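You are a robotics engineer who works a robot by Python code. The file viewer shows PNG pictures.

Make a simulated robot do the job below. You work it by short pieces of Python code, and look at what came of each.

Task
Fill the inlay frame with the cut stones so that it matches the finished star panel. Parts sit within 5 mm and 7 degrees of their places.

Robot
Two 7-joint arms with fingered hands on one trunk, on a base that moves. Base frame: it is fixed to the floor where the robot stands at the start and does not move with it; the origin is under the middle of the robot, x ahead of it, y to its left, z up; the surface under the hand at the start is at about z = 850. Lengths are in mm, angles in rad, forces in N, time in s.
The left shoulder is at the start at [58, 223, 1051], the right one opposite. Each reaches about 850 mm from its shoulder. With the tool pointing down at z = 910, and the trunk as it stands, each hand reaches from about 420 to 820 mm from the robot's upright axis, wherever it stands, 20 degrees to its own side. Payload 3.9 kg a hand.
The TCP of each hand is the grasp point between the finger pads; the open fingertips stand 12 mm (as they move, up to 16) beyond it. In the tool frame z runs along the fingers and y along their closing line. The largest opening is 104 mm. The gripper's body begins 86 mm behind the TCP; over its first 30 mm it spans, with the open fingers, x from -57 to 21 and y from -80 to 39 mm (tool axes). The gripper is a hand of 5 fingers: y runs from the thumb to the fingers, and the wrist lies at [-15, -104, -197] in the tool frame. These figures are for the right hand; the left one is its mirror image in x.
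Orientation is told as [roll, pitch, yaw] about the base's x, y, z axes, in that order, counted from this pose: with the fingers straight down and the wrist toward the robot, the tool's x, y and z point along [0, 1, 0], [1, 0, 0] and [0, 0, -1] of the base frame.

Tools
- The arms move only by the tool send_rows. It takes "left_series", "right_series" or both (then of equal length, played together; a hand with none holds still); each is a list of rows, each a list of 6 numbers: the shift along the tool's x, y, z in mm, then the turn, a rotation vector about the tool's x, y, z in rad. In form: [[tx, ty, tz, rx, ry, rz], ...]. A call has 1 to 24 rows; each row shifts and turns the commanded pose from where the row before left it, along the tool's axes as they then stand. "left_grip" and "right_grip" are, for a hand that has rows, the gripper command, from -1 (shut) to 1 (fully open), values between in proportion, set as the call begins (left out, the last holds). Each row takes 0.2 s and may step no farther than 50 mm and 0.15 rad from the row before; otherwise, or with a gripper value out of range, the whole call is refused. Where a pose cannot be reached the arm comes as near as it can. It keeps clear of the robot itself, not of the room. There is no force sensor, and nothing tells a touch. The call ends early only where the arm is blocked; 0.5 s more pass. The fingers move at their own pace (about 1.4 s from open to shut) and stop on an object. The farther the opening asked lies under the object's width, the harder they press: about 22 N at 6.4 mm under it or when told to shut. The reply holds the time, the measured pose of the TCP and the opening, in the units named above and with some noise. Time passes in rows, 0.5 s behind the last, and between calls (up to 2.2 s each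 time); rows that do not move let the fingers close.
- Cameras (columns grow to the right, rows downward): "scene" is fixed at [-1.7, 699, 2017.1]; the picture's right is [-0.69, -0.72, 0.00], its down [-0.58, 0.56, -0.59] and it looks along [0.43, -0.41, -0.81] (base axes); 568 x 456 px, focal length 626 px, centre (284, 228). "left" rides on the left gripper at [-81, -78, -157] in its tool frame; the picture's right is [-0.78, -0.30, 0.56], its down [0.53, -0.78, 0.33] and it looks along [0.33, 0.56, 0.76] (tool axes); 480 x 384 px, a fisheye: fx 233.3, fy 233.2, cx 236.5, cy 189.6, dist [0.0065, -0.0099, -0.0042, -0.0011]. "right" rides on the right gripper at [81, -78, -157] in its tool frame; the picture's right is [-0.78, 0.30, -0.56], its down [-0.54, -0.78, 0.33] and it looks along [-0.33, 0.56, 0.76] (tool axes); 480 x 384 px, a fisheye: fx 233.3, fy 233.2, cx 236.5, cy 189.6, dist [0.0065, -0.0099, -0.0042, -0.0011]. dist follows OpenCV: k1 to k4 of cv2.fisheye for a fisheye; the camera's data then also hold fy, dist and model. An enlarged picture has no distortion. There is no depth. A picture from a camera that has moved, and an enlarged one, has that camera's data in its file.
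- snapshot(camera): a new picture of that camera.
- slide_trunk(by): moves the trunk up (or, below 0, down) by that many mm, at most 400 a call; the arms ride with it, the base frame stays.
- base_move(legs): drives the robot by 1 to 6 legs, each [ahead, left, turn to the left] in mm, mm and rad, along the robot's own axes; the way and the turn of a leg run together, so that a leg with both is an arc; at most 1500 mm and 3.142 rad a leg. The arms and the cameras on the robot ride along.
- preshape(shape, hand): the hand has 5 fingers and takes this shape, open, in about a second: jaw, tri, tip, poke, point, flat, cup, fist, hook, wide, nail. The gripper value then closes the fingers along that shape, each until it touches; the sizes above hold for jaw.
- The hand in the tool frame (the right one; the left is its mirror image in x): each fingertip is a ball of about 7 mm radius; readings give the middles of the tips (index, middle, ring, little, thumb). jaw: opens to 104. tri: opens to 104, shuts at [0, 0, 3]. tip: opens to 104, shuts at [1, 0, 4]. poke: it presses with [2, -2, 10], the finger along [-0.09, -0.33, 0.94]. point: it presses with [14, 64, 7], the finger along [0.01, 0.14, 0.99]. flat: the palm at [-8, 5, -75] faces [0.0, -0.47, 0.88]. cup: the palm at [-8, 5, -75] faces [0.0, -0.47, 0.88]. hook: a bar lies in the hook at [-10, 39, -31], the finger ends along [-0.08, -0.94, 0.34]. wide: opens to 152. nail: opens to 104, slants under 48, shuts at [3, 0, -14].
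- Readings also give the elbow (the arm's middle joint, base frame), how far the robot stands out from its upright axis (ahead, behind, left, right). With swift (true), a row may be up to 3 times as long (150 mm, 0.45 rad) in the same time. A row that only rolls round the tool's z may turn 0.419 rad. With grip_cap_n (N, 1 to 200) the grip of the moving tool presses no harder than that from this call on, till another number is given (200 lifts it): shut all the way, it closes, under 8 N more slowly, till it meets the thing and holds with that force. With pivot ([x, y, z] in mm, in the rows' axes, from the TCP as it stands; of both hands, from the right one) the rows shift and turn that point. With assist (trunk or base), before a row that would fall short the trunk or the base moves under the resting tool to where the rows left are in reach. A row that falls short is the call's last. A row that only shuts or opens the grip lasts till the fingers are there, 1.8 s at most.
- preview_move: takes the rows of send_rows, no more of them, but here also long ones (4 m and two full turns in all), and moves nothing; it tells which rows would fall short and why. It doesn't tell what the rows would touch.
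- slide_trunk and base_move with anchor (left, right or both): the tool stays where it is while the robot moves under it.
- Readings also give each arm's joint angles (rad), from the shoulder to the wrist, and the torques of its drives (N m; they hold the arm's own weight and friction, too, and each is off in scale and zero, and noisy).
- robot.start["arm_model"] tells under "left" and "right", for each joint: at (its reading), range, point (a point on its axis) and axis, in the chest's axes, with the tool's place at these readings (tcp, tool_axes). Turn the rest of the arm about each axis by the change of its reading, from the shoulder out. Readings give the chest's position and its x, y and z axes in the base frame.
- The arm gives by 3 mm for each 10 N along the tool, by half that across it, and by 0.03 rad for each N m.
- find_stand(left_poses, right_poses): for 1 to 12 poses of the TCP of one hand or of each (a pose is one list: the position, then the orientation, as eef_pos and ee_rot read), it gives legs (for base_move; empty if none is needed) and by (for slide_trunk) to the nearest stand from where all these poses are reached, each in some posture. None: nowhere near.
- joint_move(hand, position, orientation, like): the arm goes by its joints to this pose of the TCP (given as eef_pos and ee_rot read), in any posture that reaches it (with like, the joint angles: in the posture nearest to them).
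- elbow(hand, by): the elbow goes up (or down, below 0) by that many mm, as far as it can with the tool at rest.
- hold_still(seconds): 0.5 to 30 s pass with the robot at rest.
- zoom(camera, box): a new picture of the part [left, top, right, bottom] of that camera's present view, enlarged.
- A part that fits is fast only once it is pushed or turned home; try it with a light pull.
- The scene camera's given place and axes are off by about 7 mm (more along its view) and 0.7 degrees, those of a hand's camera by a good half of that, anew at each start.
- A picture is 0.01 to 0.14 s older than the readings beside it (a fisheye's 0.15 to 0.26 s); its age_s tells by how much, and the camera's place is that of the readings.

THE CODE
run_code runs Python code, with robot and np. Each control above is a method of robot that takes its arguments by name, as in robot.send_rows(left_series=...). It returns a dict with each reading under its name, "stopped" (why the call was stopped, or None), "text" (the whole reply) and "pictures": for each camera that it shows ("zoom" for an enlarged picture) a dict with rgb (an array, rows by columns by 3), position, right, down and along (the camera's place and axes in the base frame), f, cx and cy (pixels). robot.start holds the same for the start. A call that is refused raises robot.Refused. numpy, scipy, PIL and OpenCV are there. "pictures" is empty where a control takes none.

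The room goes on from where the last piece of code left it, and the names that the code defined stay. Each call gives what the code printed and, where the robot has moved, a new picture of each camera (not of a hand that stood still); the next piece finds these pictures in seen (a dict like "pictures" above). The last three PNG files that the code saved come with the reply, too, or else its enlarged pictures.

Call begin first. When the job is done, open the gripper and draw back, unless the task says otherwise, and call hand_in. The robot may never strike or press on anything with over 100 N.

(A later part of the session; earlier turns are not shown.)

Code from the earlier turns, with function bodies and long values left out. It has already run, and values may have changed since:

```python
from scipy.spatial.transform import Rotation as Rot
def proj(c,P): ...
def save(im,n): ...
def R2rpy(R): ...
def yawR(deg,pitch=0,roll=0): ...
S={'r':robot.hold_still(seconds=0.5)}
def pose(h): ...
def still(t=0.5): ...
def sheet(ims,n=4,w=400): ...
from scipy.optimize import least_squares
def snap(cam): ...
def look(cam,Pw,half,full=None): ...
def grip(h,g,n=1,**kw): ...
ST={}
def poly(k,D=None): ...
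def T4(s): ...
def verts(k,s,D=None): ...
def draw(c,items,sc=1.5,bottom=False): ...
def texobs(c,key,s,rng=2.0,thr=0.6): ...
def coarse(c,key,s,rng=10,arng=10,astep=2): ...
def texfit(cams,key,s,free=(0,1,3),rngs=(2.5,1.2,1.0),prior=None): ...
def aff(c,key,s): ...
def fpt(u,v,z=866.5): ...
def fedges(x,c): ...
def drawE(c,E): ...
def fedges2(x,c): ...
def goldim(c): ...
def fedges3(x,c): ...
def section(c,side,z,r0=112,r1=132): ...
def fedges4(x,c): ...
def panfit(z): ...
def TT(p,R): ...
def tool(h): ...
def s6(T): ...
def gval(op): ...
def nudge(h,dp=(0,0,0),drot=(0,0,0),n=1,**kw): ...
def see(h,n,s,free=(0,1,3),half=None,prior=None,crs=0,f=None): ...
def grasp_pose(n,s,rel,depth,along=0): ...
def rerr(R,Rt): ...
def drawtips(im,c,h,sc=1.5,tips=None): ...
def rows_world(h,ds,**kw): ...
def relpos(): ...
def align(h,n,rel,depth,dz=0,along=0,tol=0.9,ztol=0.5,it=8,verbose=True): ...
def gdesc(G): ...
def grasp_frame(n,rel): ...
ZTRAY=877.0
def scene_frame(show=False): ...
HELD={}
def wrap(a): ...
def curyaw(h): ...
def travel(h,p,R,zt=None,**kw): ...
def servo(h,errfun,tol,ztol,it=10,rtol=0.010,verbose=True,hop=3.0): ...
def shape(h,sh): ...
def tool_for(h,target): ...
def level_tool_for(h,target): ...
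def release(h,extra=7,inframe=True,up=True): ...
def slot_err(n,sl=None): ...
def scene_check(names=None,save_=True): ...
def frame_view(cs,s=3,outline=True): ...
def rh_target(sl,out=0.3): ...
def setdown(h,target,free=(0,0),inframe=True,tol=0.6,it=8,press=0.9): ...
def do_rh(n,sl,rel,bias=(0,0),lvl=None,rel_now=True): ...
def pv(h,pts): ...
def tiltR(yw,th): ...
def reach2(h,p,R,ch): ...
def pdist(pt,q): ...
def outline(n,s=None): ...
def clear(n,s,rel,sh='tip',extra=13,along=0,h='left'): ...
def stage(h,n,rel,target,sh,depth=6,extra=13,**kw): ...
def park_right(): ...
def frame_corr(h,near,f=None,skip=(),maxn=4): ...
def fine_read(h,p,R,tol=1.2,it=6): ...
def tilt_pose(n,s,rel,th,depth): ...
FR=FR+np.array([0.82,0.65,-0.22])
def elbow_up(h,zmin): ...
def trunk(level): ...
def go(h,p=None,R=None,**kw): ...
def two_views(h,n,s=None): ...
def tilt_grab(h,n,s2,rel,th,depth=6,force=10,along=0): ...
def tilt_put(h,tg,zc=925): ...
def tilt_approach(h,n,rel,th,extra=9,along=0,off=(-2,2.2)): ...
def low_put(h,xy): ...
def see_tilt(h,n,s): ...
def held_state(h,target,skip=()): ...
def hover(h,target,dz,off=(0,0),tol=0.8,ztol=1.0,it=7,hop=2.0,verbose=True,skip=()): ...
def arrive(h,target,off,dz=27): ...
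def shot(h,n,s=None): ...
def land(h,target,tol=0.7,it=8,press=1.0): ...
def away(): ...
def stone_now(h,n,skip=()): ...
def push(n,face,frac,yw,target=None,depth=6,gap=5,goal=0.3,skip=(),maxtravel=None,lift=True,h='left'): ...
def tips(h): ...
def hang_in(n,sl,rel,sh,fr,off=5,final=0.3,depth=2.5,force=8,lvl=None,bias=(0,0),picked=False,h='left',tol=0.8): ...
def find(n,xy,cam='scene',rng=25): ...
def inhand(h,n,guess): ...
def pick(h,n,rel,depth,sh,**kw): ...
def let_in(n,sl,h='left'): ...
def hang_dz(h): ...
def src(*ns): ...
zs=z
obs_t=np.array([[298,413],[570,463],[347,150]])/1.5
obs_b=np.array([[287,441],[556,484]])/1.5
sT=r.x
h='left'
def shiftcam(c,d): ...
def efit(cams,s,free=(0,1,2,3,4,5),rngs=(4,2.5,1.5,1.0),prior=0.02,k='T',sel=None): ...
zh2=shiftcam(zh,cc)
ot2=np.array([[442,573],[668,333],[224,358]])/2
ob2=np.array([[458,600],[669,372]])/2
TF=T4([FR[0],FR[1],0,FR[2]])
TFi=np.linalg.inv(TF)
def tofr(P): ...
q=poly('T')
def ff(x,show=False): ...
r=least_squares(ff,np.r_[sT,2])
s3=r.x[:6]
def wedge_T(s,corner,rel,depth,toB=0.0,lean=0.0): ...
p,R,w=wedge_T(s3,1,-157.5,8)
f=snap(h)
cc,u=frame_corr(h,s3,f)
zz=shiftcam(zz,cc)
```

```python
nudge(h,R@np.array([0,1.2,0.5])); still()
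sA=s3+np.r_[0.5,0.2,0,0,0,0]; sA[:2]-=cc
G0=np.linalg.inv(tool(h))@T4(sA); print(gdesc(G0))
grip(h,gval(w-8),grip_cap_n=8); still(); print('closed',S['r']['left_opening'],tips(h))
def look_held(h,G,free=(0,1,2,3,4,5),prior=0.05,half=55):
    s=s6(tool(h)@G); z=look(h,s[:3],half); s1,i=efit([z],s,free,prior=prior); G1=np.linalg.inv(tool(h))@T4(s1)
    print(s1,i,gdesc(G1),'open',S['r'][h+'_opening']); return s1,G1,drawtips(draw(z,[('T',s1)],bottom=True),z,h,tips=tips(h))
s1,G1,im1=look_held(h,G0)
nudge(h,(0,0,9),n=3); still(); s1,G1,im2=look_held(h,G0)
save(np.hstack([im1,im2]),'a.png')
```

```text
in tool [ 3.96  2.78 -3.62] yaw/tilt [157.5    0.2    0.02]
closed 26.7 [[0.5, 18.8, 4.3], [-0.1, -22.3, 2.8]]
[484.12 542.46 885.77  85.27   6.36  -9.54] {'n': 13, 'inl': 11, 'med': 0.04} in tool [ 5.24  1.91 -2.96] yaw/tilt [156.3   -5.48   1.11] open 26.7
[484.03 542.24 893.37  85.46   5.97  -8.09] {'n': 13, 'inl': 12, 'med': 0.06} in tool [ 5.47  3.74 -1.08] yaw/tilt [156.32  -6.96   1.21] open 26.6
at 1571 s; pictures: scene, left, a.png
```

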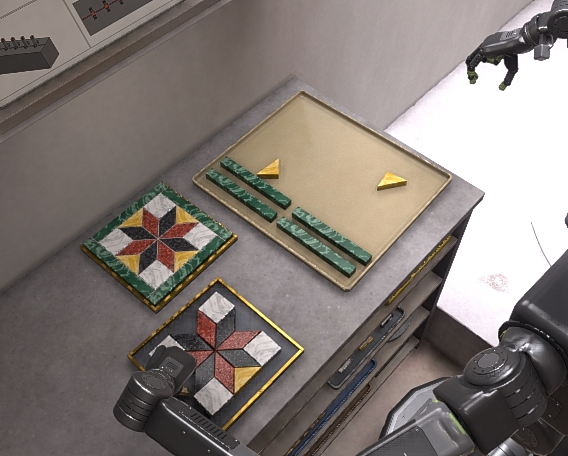

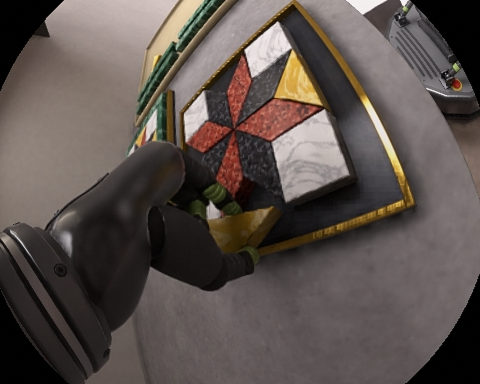

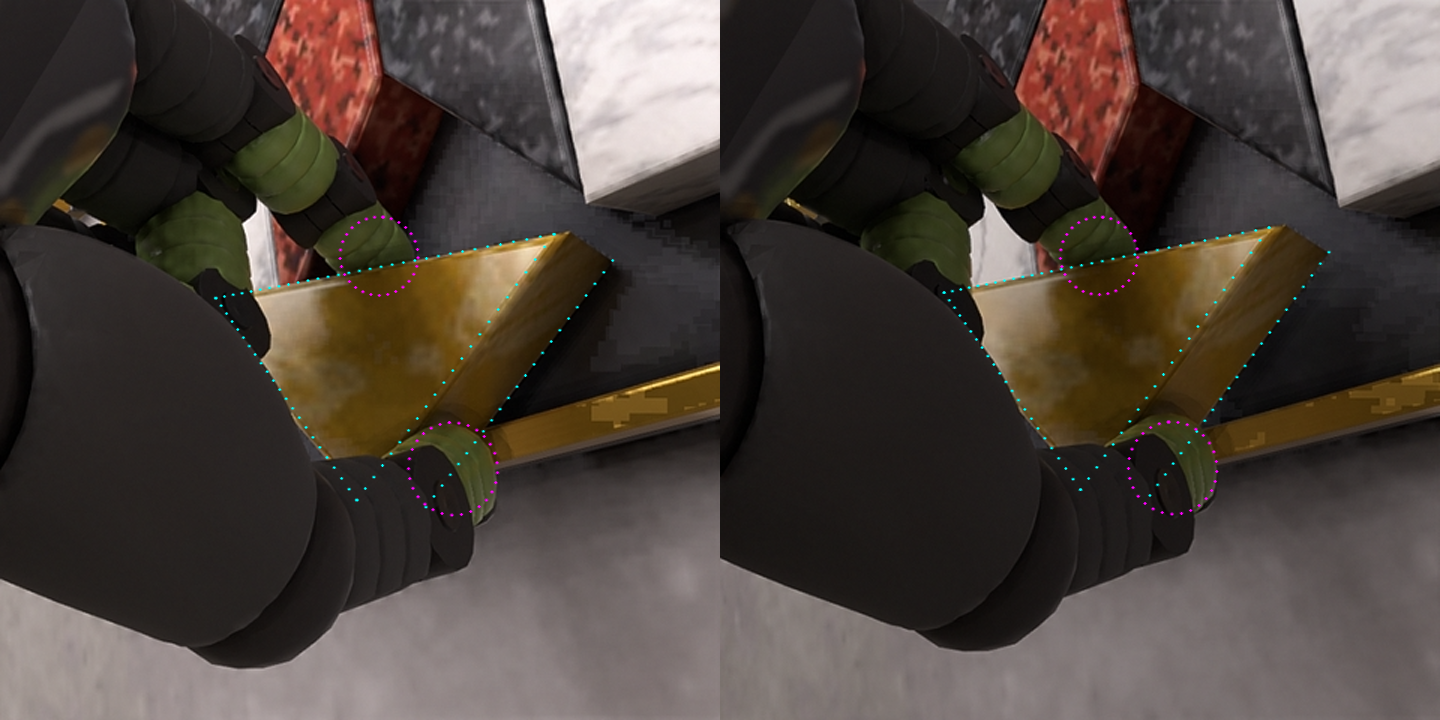

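```python
nudge(h,(0,0,12),n=3); still(3); s1,G2,im2=look_held(h,G1)
HELD[h]=dict(n='T2',G=G2,w=w,rel=-157.5,bias=0)
save(im2,'a.png')
p0,R0_=pose(h)
for xy in [(500,660),(560,0),(620,-30)]:
  for yw in (-70,-35,0,35):
    o=[]
    for th in (-50,-35,35,50):
        t=pv(h,[(np.r_[p0[:2],935],R0_),(np.r_[xy,935],yawR(yw)),(np.r_[xy,880],tiltR(yw,th))]); o.append('ok' if 'every' in t else '--')
    print(xy,yw,o)
print(tiltR(0,40)[:,2])
```

```text
[484.42 540.65 905.38  85.44   6.19  -8.22] {'n': 13, 'inl': 12, 'med': 0.06} in tool [ 5.06  3.83 -1.73] yaw/tilt [156.29  -6.77   1.37] open 26.6
(500, 660) -70 ['--', '--', '--', '--']
(500, 660) -35 ['--', '--', '--', '--']
(500, 660) 0 ['--', '--', 'ok', 'ok']
(500, 660) 35 ['ok', 'ok', 'ok', 'ok']
(560, 0) -70 ['--', 'ok', 'ok', 'ok']
(560, 0) -35 ['ok', 'ok', 'ok', 'ok']
(560, 0) 0 ['ok', 'ok', 'ok', 'ok']
(560, 0) 35 ['ok', 'ok', 'ok', '--']
(620, -30) -70 ['--', '--', 'ok', 'ok']
(620, -30) -35 ['ok', 'ok', 'ok', 'ok']
(620, -30) 0 ['ok', 'ok', 'ok', '--']
(620, -30) 35 ['ok', 'ok', '--', '--']
[ 0.    0.64 -0.77]
at 1575 s; pictures: scene, left, a.png
```

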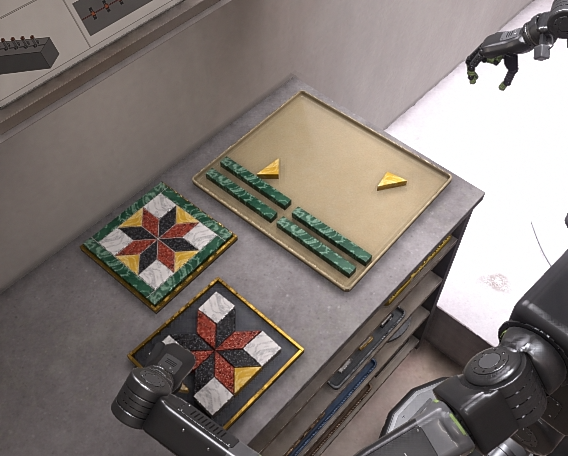

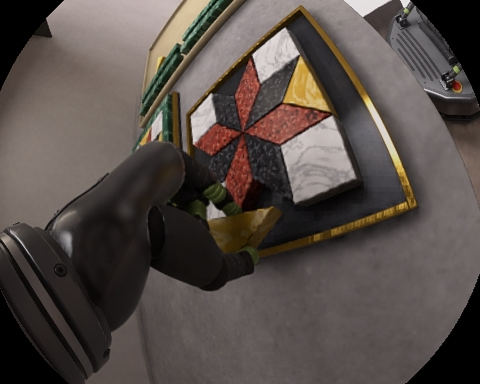

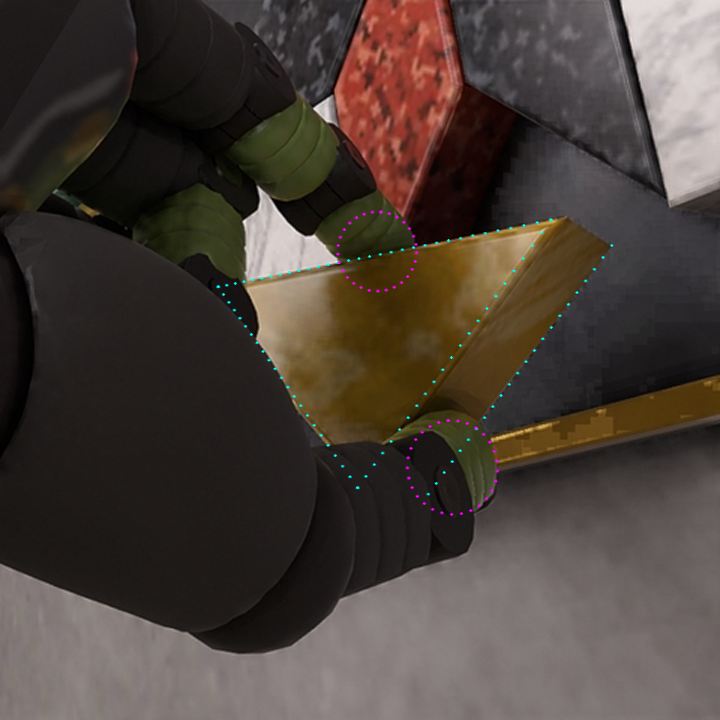

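```python
print(S['r']['left_fingertips'])
HM=[((-81,-78,-157),25,'cam'),((15,-104,-197),50,'wrist')]+[((x,y,z),10,'body') for x in(-11,47) for y in(-70,29) for z in(-96,-116)]+[(tuple(t),8,'tip%d'%i) for i,t in enumerate(S['r']['left_fingertips'][1:4])]+[((x,y,z),9,'knuckle') for x,y,z in[(12,22,-40),(30,20,-42),(46,15,-50)]]+[((0,45,-35),10,'idx'),((0,-50,-40),12,'thumb')]
def lowest(p,R,z0=859):
    return sorted((round((p+R@np.array(c))[2]-r-z0),n) for c,r,n in HM)[:3]
def stand_T(s,corner):
    """pose of the stone after it is rolled 90 deg about the bottom edge of its free leg"""
    tp,bt=verts('T',s); a,b=(bt[2],bt[0]) if corner==1 else (bt[0],bt[1]); ax=(b-a)/np.linalg.norm(b-a)
    M=np.eye(4); M[:3,:3]=Rot.from_rotvec(ax*np.pi/2).as_matrix(); M[:3,3]=a-M[:3,:3]@a
    return M
s=np.array([580,-20,877,0,0,0.])
for corner,rel in[(1,22.5),(-1,-22.5),(1,-157.5),(-1,157.5)]:
    M=stand_T(s,corner); print(corner,rel,'standing',np.round(M[:3,:3]@verts('T',s)[0].T+M[:3,3:]).T[:,2])
    for lean in(-55,-45,-35,-25,25,35,45,55):
        p,R,w=wedge_T(s,corner,rel,8,3,lean); p2=M[:3,:3]@p+M[:3,3]; R2=M[:3,:3]@R
        if R2[2,2]<0: print('   ',lean,lowest(p,R)[:2],lowest(p2,R2)[:2],round(p2[2],1))
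p0,Ra=pose(h); G=HELD[h]['G']
tg=np.array([580,-20,ZTRAY,130.]); Tt=T4(tg)@np.linalg.inv(G); print(Tt[:3,3],np.degrees(R2rpy(Tt[:3,:3])))
go(h,np.r_[p0[:2],922],Ra,step=10); go(h,np.r_[Tt[:2,3],922],Tt[:3,:3],step=22,ang=0.08); still()
s1,G2,im2=look_held(h,G); save(im2,'a.png'); print(S['r']['left_elbow'])
```

```text
[[0.5, 18.8, 4.3], [8.7, -2.2, -58.6], [24.8, -5.1, -65.3], [37.3, -5.8, -69.5], [-0.1, -22.3, 2.8]]
1 22.5 standing [859. 912. 859.]
    -55 [(-6, 'knuckle'), (3, 'knuckle')] [(24, 'idx'), (44, 'knuckle')] 883.8
    -45 [(6, 'knuckle'), (12, 'knuckle')] [(20, 'idx'), (41, 'knuckle')] 883.4
    -35 [(19, 'knuckle'), (21, 'knuckle')] [(15, 'idx'), (37, 'knuckle')] 882.9
    -25 [(30, 'knuckle'), (30, 'knuckle')] [(10, 'idx'), (22, 'cam')] 882.4
-1 -22.5 standing [859. 859. 912.]
    25 [(35, 'idx'), (38, 'thumb')] [(-10, 'knuckle'), (-2, 'knuckle')] 882.4
    35 [(32, 'idx'), (34, 'thumb')] [(1, 'knuckle'), (7, 'knuckle')] 882.9
    45 [(27, 'idx'), (29, 'thumb')] [(12, 'knuckle'), (16, 'knuckle')] 883.4
    55 [(11, 'cam'), (22, 'idx')] [(23, 'knuckle'), (24, 'idx')] 883.8
1 -157.5 standing [859. 912. 859.]
    25 [(35, 'idx'), (38, 'thumb')] [(-15, 'body'), (-7, 'body')] 882.4
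    35 [(32, 'idx'), (34, 'thumb')] [(2, 'body'), (12, 'knuckle')] 882.9
    45 [(27, 'idx'), (29, 'thumb')] [(19, 'thumb'), (20, 'body')] 883.4
    55 [(11, 'cam'), (22, 'idx')] [(24, 'thumb'), (35, 'knuckle')] 883.8
-1 157.5 standing [859. 859. 912.]
    -55 [(-6, 'knuckle'), (3, 'knuckle')] [(24, 'thumb'), (46, 'cam')] 883.8
    -45 [(6, 'knuckle'), (12, 'knuckle')] [(19, 'cam'), (19, 'thumb')] 883.4
    -35 [(19, 'knuckle'), (21, 'knuckle')] [(-9, 'cam'), (14, 'thumb')] 882.9
    -25 [(30, 'knuckle'), (30, 'knuckle')] [(-38, 'cam'), (8, 'thumb')] 882.4
[574.48 -22.64 874.59] [  6.77  -1.36 -26.45]
[580.23 -19.92 921.83 129.99   0.7   -0.52] {'n': 14, 'inl': 11, 'med': 0.1} in tool [ 6.72  3.28 -0.67] yaw/tilt [156.18  -5.73   1.45] open 27.4
[338.9, 267.1, 1009.7]
at 1585 s; pictures: scene, left, a.png
```

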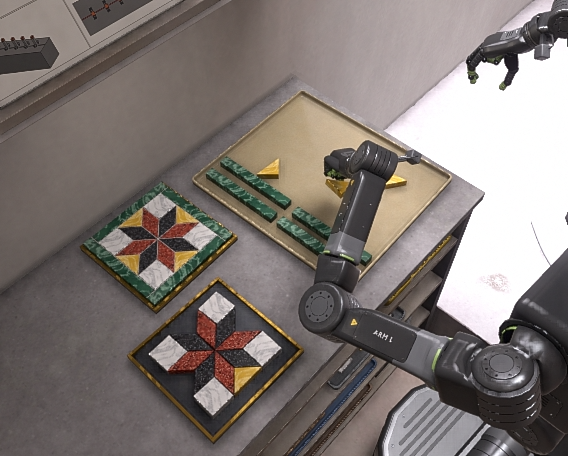

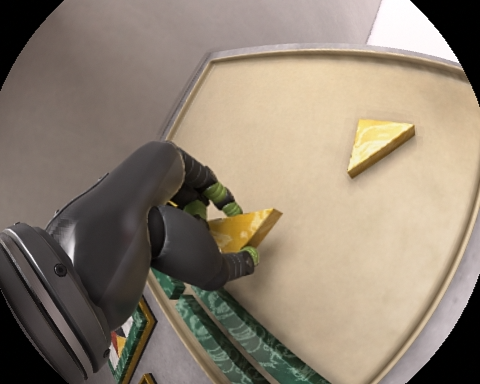

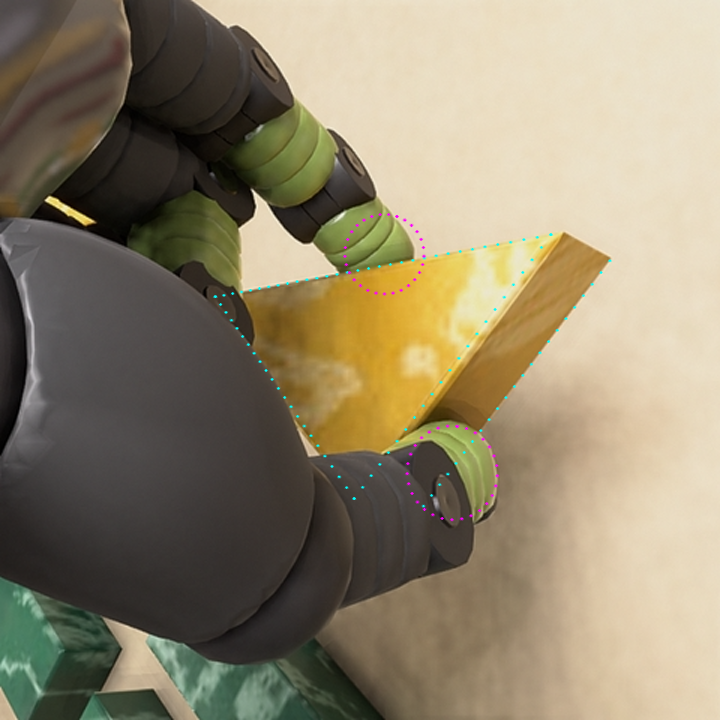

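```python
nudge(h,(0,0,-36),n=4); still(); s1,G2,im1=look_held(h,G)
nudge(h,(0,0,ZTRAY-1.0-s1[2]),n=4); still(); s1,G2,im1=look_held(h,G)
grip(h,gval(w+13)); still(); HELD.pop(h)
z=look(h,s1[:3],55); sU,i=efit([z],np.r_[s1[:2],ZTRAY-0.6,s1[3],0,0],(0,1,3)); print(sU,i)
save(np.hstack([im1,drawtips(draw(z,[('T',sU)],bottom=True),z,h,tips=tips(h))]),'a.png')
nudge(h,(0,0,25),n=3)
M=stand_T(sU,1)
for lean in(45,50):
    p,R,w=wedge_T(sU,1,-157.5,8,5,lean); p2=M[:3,:3]@p+M[:3,3]; R2=M[:3,:3]@R
    print(lean,lowest(p,R),lowest(p2,R2),pv(h,[(p+[0,0,25],R),(p,R),(p+[0,0,50],R),(p2+[0,0,30],R2),(p2,R2)]))
```

```text
[581.96 -19.94 885.2  130.8    0.84  -0.93] {'n': 14, 'inl': 13, 'med': 0.06} in tool [ 5.85  4.87 -0.9 ] yaw/tilt [157.09  -5.42   1.09] open 25.7
[580.64 -20.27 875.62 130.86   2.61   0.78] {'n': 14, 'inl': 13, 'med': 0.08} in tool [ 4.58  3.27 -0.  ] yaw/tilt [156.89  -4.59   3.41] open 25.7
[578.99 -18.45 876.4  132.17   0.     0.  ] {'n': 13, 'inl': 10, 'med': 0.15}
45 [(27, 'idx'), (28, 'thumb'), (40, 'knuckle')] [(21, 'body'), (21, 'thumb'), (25, 'knuckle')] every row is in reach
50 [(24, 'idx'), (25, 'thumb'), (26, 'cam')] [(23, 'thumb'), (29, 'body'), (31, 'knuckle')] every row is in reach
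at 1591 s; pictures: scene, left, a.png
```

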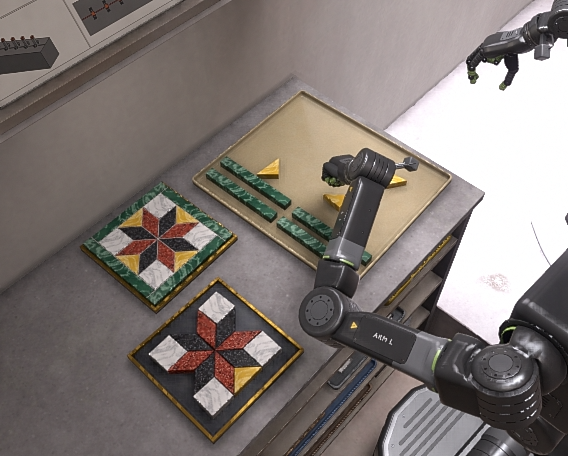

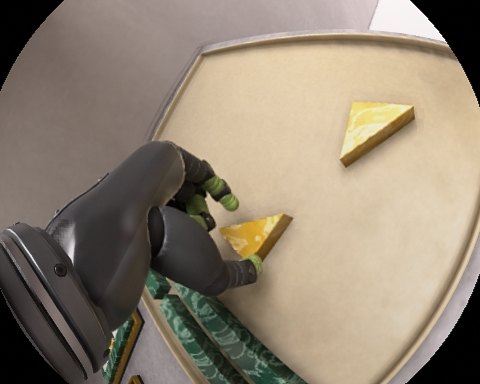

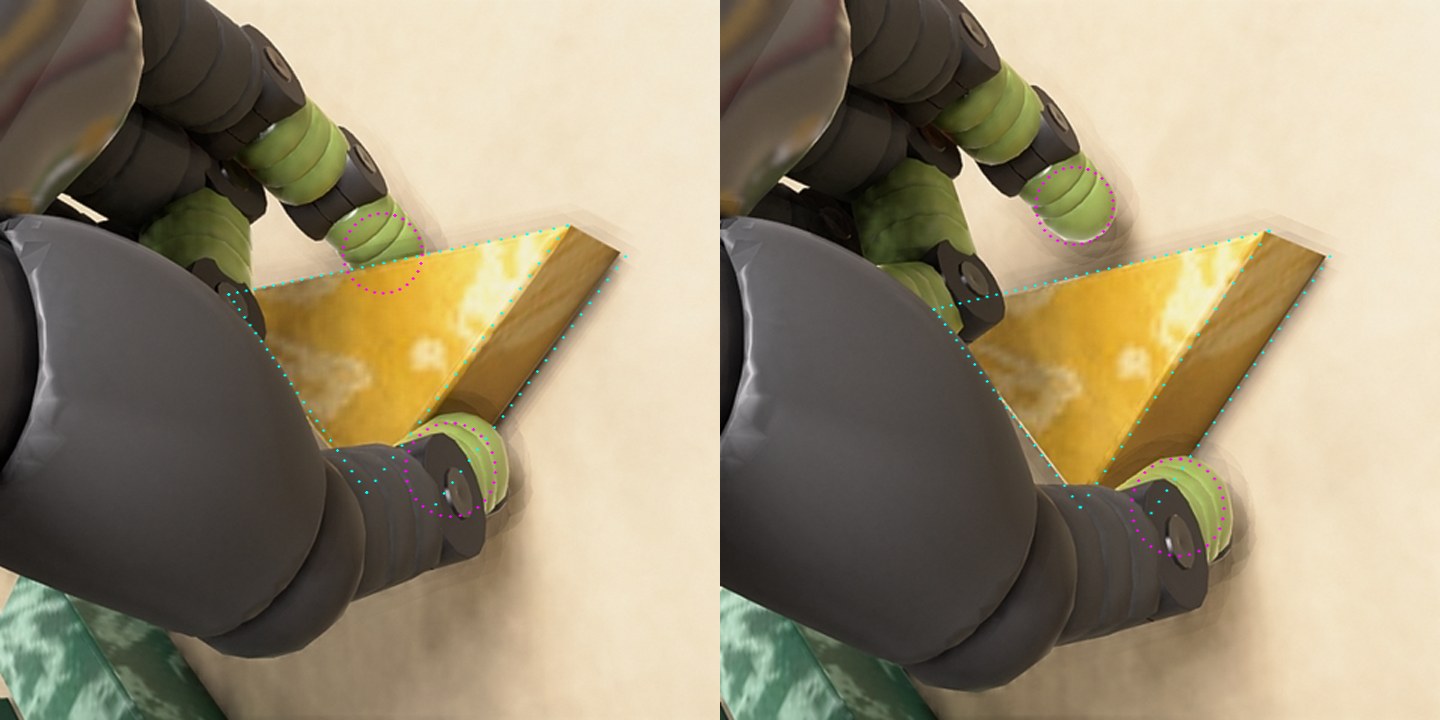

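```python
ST['T2']=sU[:4].copy()
p,R,w=wedge_T(sU,1,-157.5,8,4,47); print(w)
go(h,p+[0,0,40],R,step=15,ang=0.1,grip=gval(w+14)); print(S['r']['left_elbow'],lowest(*pose(h)))
go(h,p+[0,0,18],R,step=10); still()
z=look(h,sU[:3],55); s1,i=efit([z],sU,(0,1,2),prior=0.05); print(s1-sU,i,S['r']['left_elbow'],p-pose(h)[0])
zz=look('scene',sU[:3],130)
save(np.hstack([drawtips(draw(z,[('T',s1)],bottom=True),z,h,tips=tips(h))[:680],drawtips(draw(zz,[('T',sU)]),zz,h,tips=tips(h))[:680]]),'a.png')
```

```text
28.408743208243166
[348.0, 198.8, 1038.4] [(66, 'idx'), (68, 'thumb'), (76, 'cam')]
[0.02 0.6  0.68 0.   0.   0.  ] {'n': 14, 'inl': 12, 'med': 0.1} [344.0, 194.6, 1029.1] [  1.21   0.64 -17.08]
at 1596 s; pictures: scene, left, a.png
```

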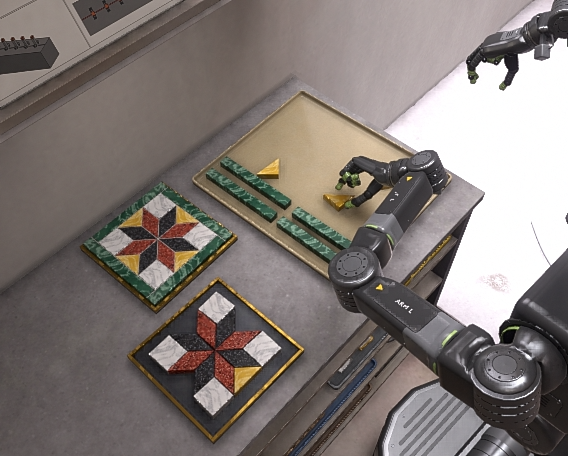

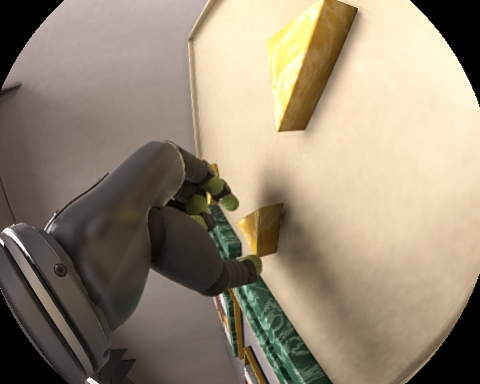

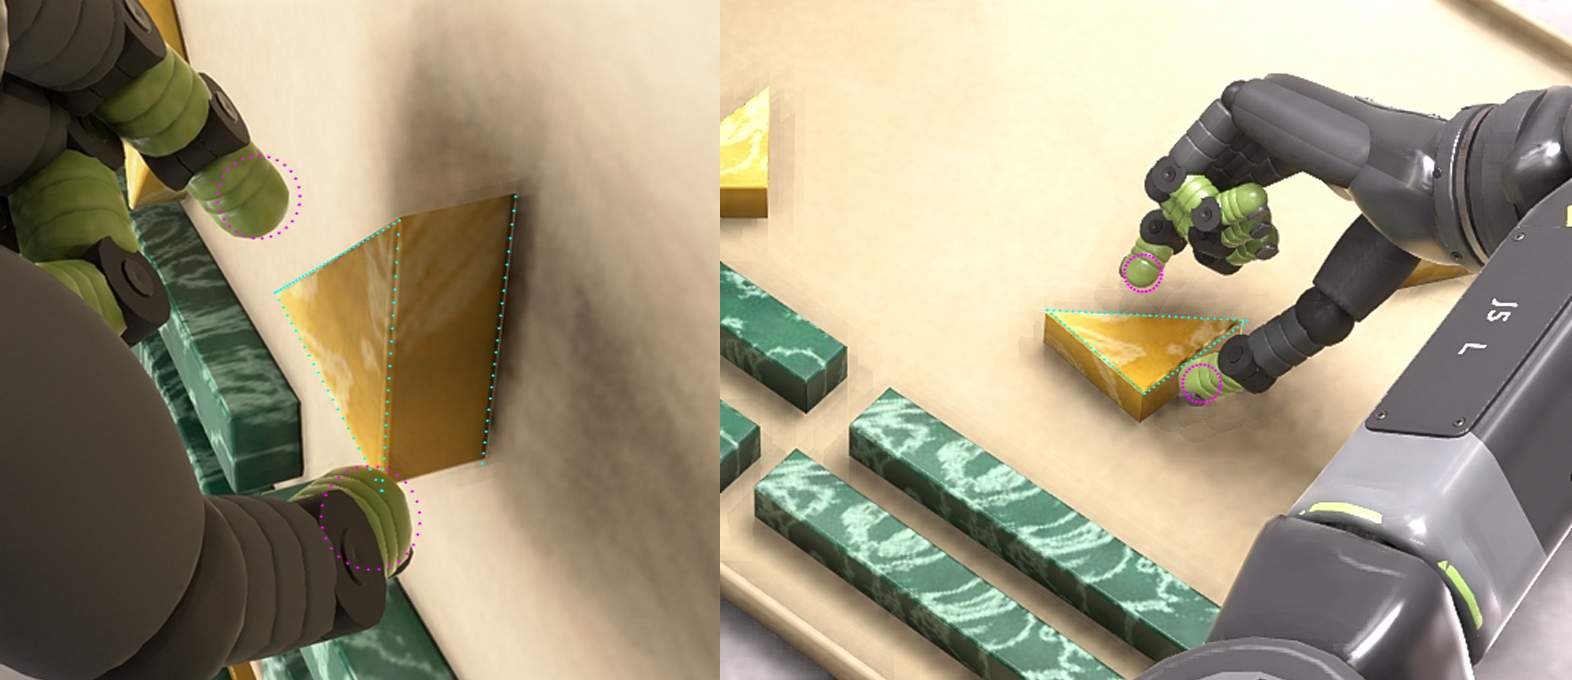

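```python
nudge(h,(1.2,0.6,-16),n=4); still()
z=look(h,sU[:3],55); s1,i=efit([z],sU,(0,1,2),prior=0.05); p,R,w=wedge_T(s1,1,-157.5,8,4,47); print(s1-sU,i,p-pose(h)[0])
e=p-pose(h)[0]
if np.abs(e).max()>1.6:
    nudge(h,e*0.8); still(); z=look(h,sU[:3],55); s1,i=efit([z],sU,(0,1,2),prior=0.05); p,R,w=wedge_T(s1,1,-157.5,8,4,47); print(s1-sU,i,p-pose(h)[0])
G0=np.linalg.inv(tool(h))@T4(s1); print(gdesc(G0))
grip(h,gval(w-9),grip_cap_n=10); still(); sa,G1,im1=look_held(h,G0)
nudge(h,(0,0,10),n=3); still(); sb,G1,im2=look_held(h,G1)
HELD[h]=dict(n='T2',G=G1,w=w,rel=-157.5,bias=0)
save(np.hstack([im1,im2]),'a.png')
```

```text
[-3.13 -3.12  2.14  0.    0.    0.  ] {'n': 14, 'inl': 12, 'med': 0.09} [-4.22 -3.48 -0.14]
[-4.91 -3.01  2.07  0.    0.    0.  ] {'n': 14, 'inl': 11, 'med': 0.1} [-2.9  -1.37  0.5 ]
in tool [9.11 0.77 0.98] yaw/tilt [157.68 -46.87  -0.25]
[572.95 -21.63 877.46 136.38   1.71   1.02] {'n': 12, 'inl': 9, 'med': 0.11} in tool [ 7.54 -0.29  2.25] yaw/tilt [160.03 -45.73   2.29] open 18.2
[572.88 -24.53 883.67 131.66  -4.86  -2.9 ] {'n': 8, 'inl': 6, 'med': 0.02} in tool [4.19 0.85 2.19] yaw/tilt [162.52 -49.9   -7.65] open 20.1
at 1602 s; pictures: scene, left, a.png
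```

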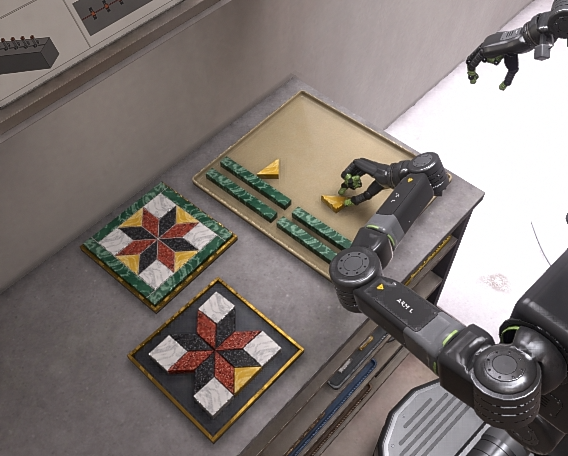

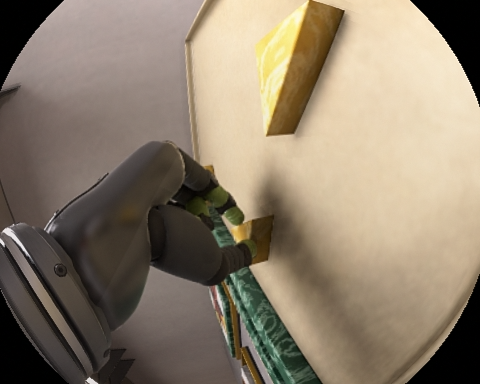

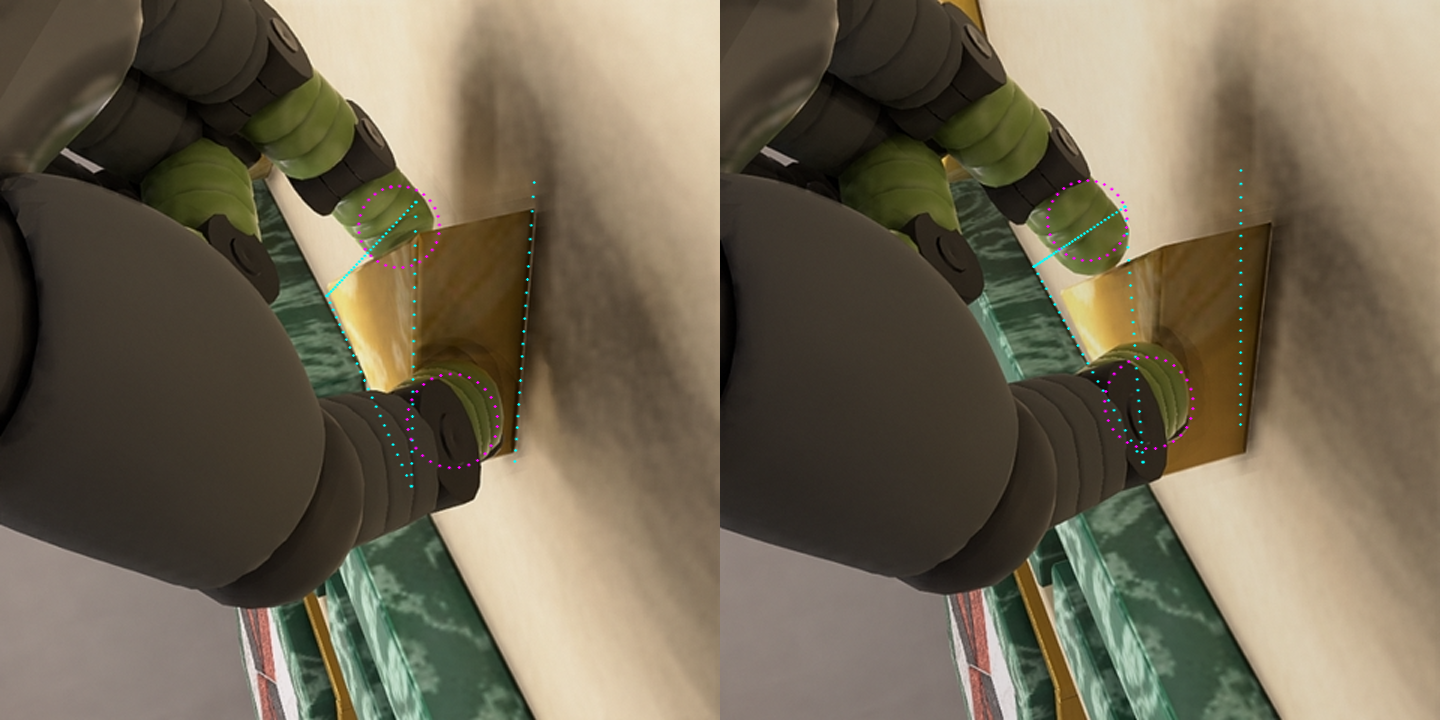

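```python
HELD.pop(h,None)
zz0=look('scene',sU[:3],60); im0=drawtips(draw(zz0,[('T',sU)]),zz0,h,tips=tips(h))
grip(h,gval(44)); still()
zz=look('scene',sU[:3],60); z=look(h,sU[:3],55)
s1,i=efit([zz],sU,(0,1,3),rngs=(7,4,2,1)); print(s1-sU,i)
s2,i=efit([zz,z],s1,(0,1,3)); print(s2-sU,i)
save(np.hstack([im0[:680],drawtips(draw(zz,[('T',s1)],bottom=True),zz,h,tips=tips(h))[:680]]),'a.png'); save(drawtips(draw(z,[('T',s1)],bottom=True),z,h,tips=tips(h)),'b.png')
```

```text
[ 1.23  8.37  0.   -0.86  0.    0.  ] {'n': 17, 'inl': 14, 'med': 0.09}
[ 1.77  8.4   0.   -0.79  0.    0.  ] {'n': 31, 'inl': 18, 'med': 0.28}
at 1603 s; pictures: scene, left, a.png, b.png
```

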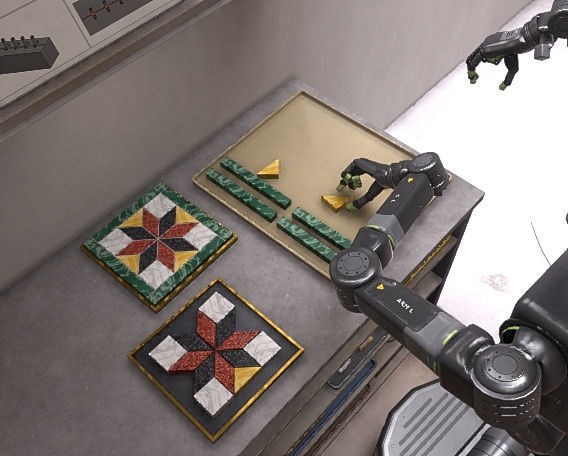

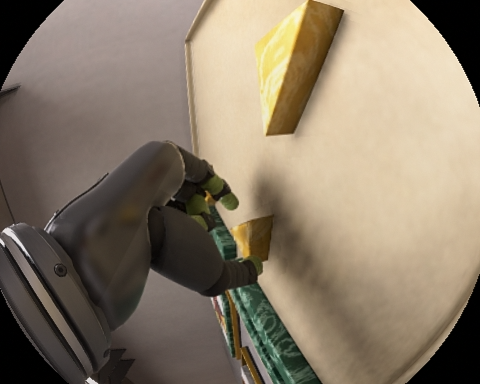

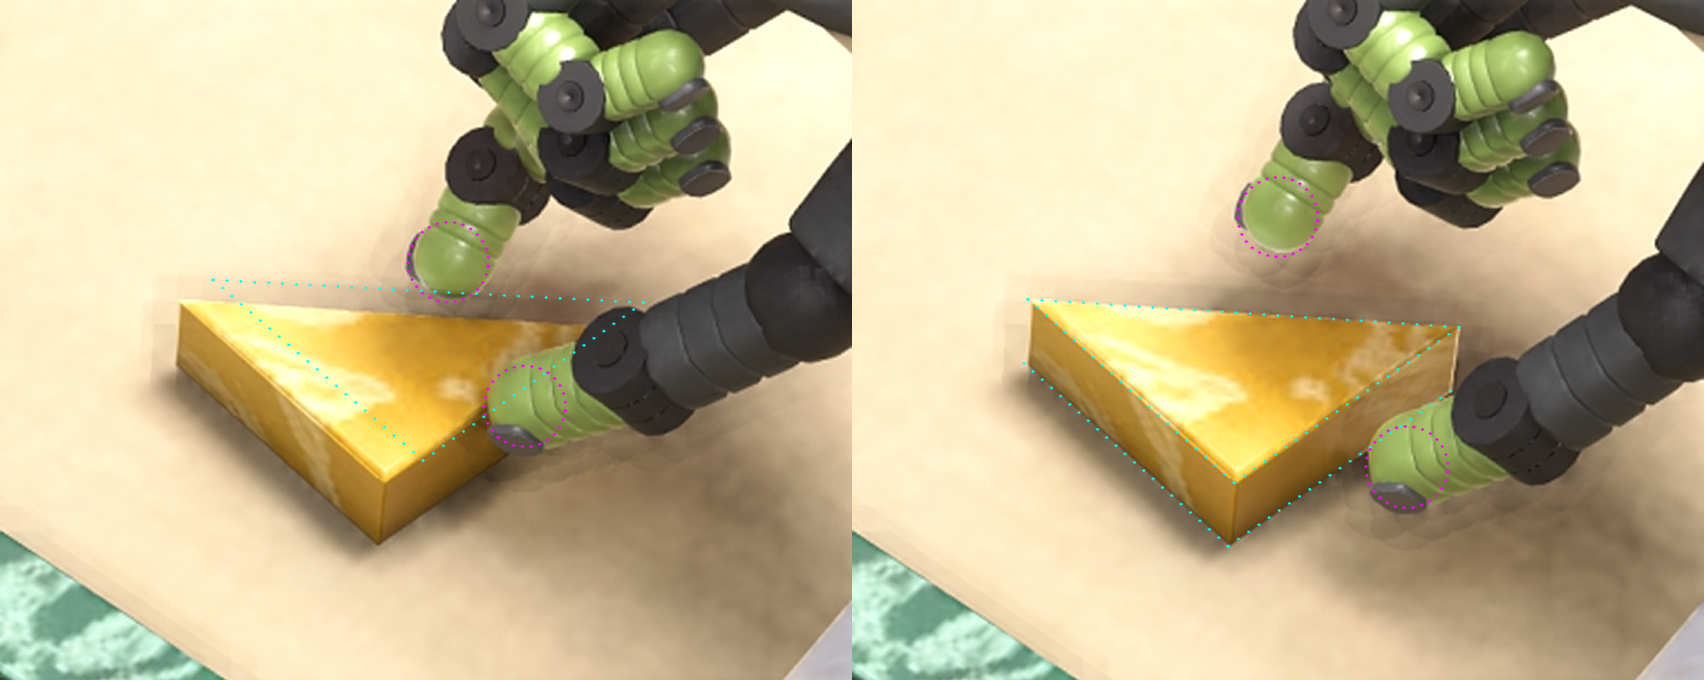

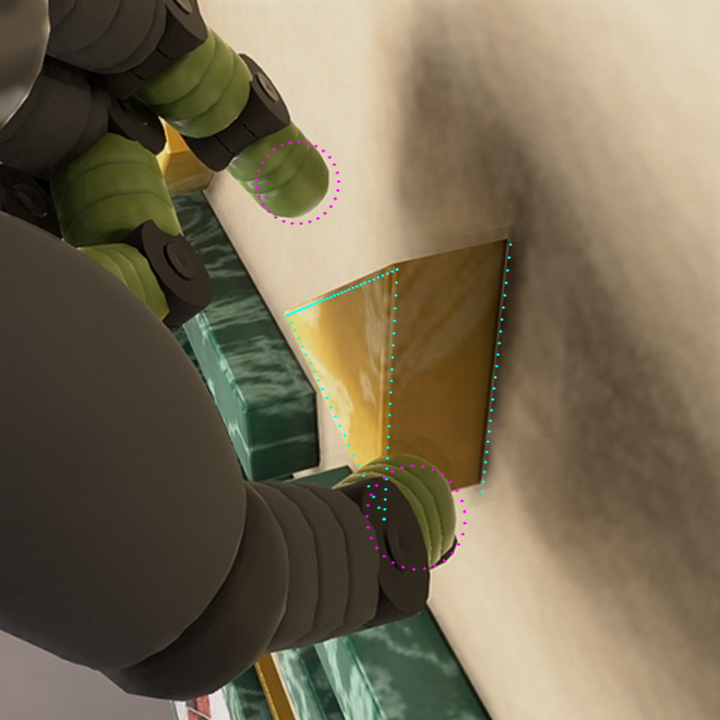

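```python
sU=s1.copy(); ST['T2']=sU[:4].copy()
def scene_U(s,rngs=(4,2,1)):
    zz=look('scene',s[:3],60); s1,i=efit([zz],s,(0,1,3),rngs=rngs); return s1,i,drawtips(draw(zz,[('T',s1)],bottom=True),zz,h,tips=tips(h))[:680]
p,R,w=wedge_T(sU,1,-157.5,8.5,1,47); print(w)
pc=pose(h)[0]; nudge(h,np.r_[(p-pc)[:2],0],rerr(pose(h)[1],R)); nudge(h,(0,0,p[2]-pc[2]),n=3); still(); print(p-pose(h)[0])
for k in range(3):
    e=p-pose(h)[0]
    if np.abs(e).max()<1.3: break
    nudge(h,e*0.8); still(); print(p-pose(h)[0])
ims=[]
for op in (w+3,w-1,w-4.5):
    grip(h,gval(op),grip_cap_n=5); still(); s1,i,im=scene_U(sU); ims.append(im); print(round(op,1),S['r']['left_opening'],tips(h),(s1-sU)[[0,1,3]],i)
save(sheet(ims,3,640),'a.png')
```

```text
30.894024582481734
[-0.75 -0.1  -2.08]
[ 0.45 -1.    0.72]
33.9 36.0 [[-1.4, 23.9, 4.5], [-0.8, -23.8, 2.9]] [-0.05  0.12 -0.12] {'n': 16, 'inl': 14, 'med': 0.07}
29.9 31.5 [[0.2, 21.8, 3.5], [0.3, -23.3, 2.7]] [-0.22  0.38 -0.19] {'n': 16, 'inl': 15, 'med': 0.11}
26.4 28.6 [[-1.0, 20.7, 4.1], [0.2, -20.9, 3.2]] [-0.11  0.39  0.06] {'n': 15, 'inl': 13, 'med': 0.04}
at 1611 s; pictures: scene, left, a.png
```

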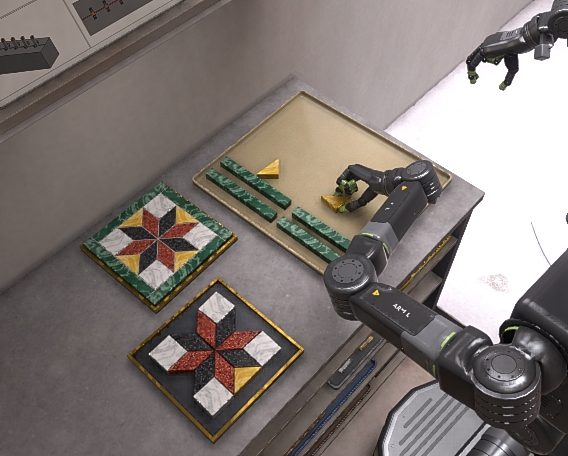

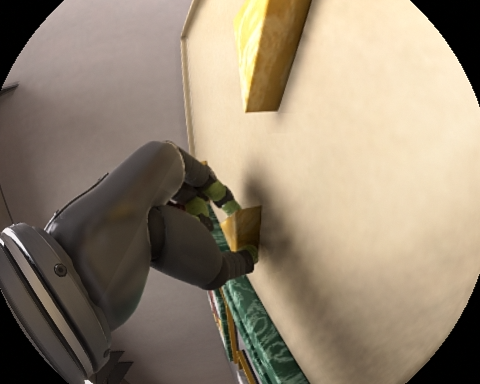

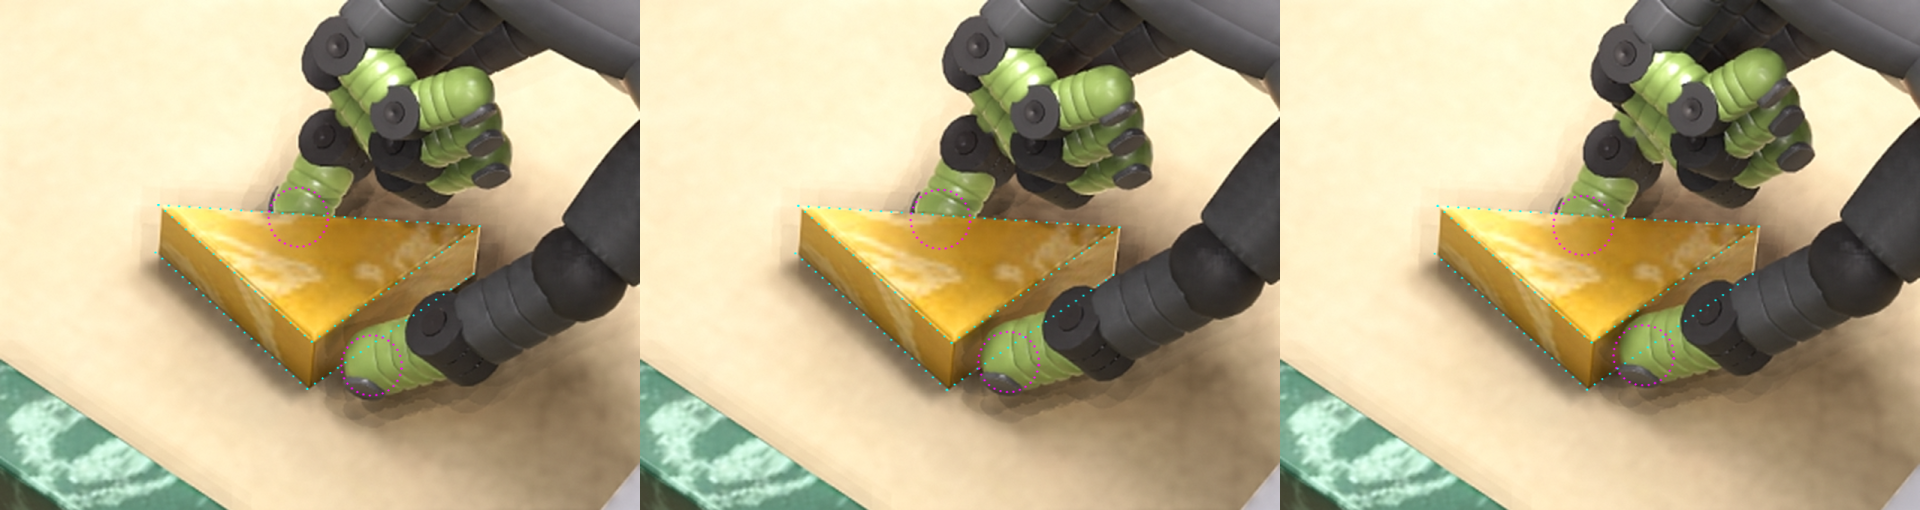

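```python
ims=[]
for op in (w-8,w-11.5):
    grip(h,gval(op),grip_cap_n=5); still(); s1,i,im=scene_U(sU); ims.append(im); print(round(op,1),S['r']['left_opening'],tips(h),(s1-sU)[[0,1,3]],i)
    if np.linalg.norm((s1-sU)[:2])>3: break
save(sheet(ims,2,800),'a.png')
```

```text
22.9 28.7 [[0.5, 19.8, 4.1], [-0.1, -20.9, 2.2]] [-0.2   0.63  0.41] {'n': 15, 'inl': 14, 'med': 0.05}
19.4 25.6 [[0.5, 19.8, 4.1], [0.3, -20.5, 2.7]] [-0.01  0.98  0.93] {'n': 15, 'inl': 14, 'med': 0.08}
at 1613 s; pictures: scene, left, a.png
```

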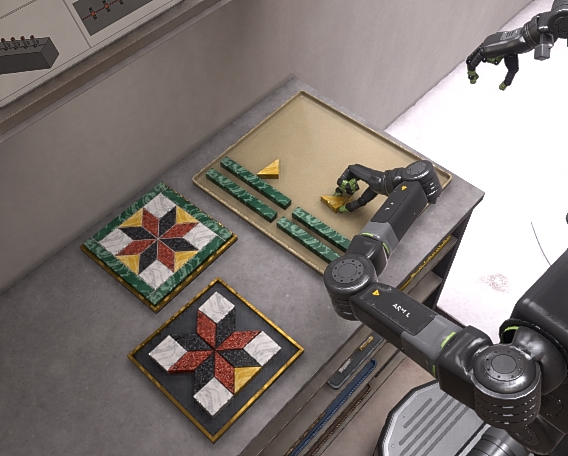

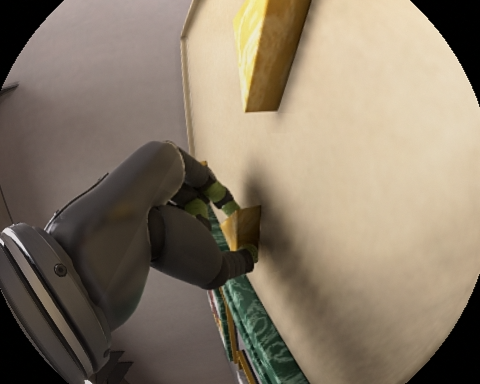

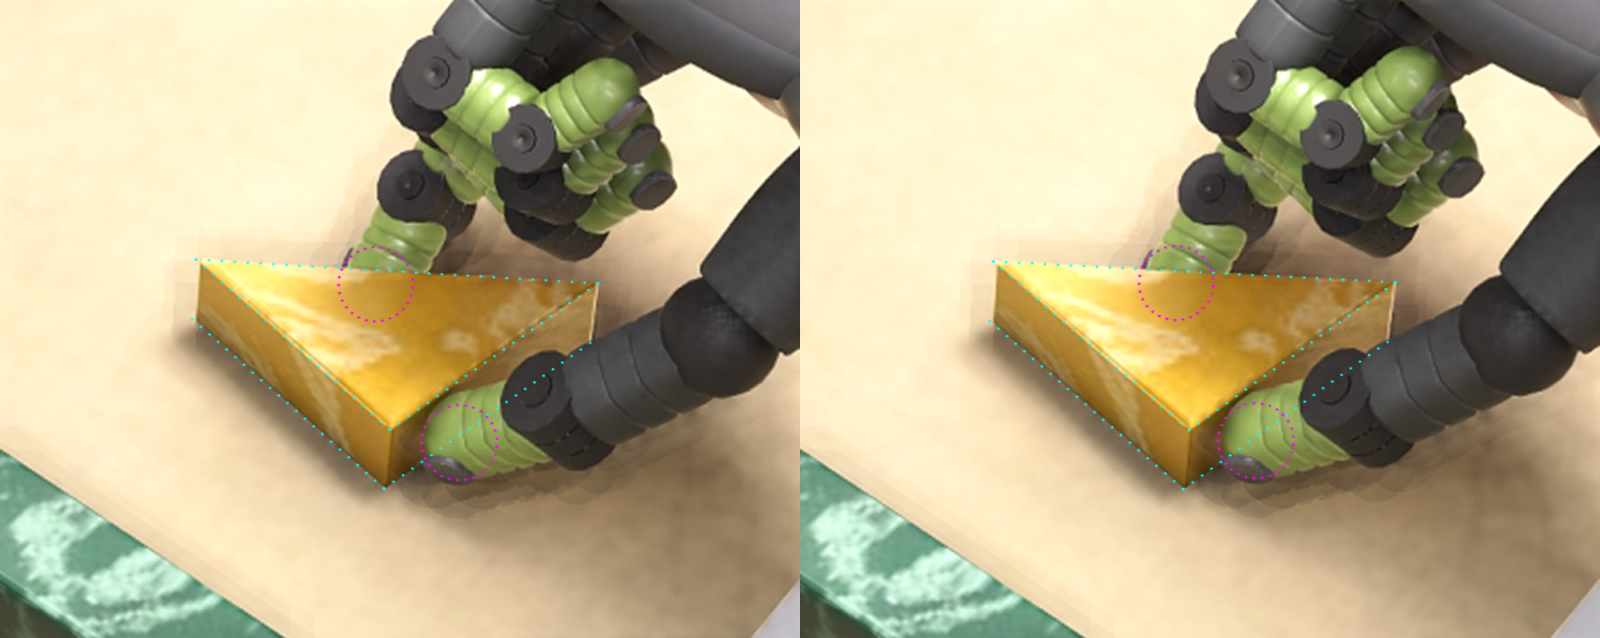

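```python
G0=np.linalg.inv(tool(h))@T4(s1); print(gdesc(G0))
nudge(h,(0,0,10),n=4); still()
def both_views(G,free=(0,1,2,3,4,5),prior=0.05,rngs=(4,2.5,1.5,1.0)):
    s=s6(tool(h)@G); z=look(h,s[:3],55); zz=look('scene',s[:3],60); s1,i=efit([z,zz],s,free,prior=prior,rngs=rngs); G1=np.linalg.inv(tool(h))@T4(s1)
    print(s1,i,'shift in tool',(G1-G)[:3,3],'turn',np.degrees(Rot.from_matrix(G1[:3,:3]@G[:3,:3].T).as_rotvec()),'open',S['r'][h+'_opening'])
    save(np.hstack([drawtips(draw(c,[('T',s)],bottom=True),c,h,tips=tips(h))[:680] for c in(z,zz)]),'a.png'); return s1,G1
sb,G1=both_views(G0)
```

```text
in tool [9.31 3.2  0.52] yaw/tilt [158.22 -47.21   0.59]
[581.39  -8.68 884.43 132.15  -1.25   0.66] {'n': 27, 'inl': 17, 'med': 0.14} shift in tool [0.56 0.13 2.47] turn [-0.11 -1.42  0.15] open 25.1
at 1615 s; pictures: scene, left, a.png
```

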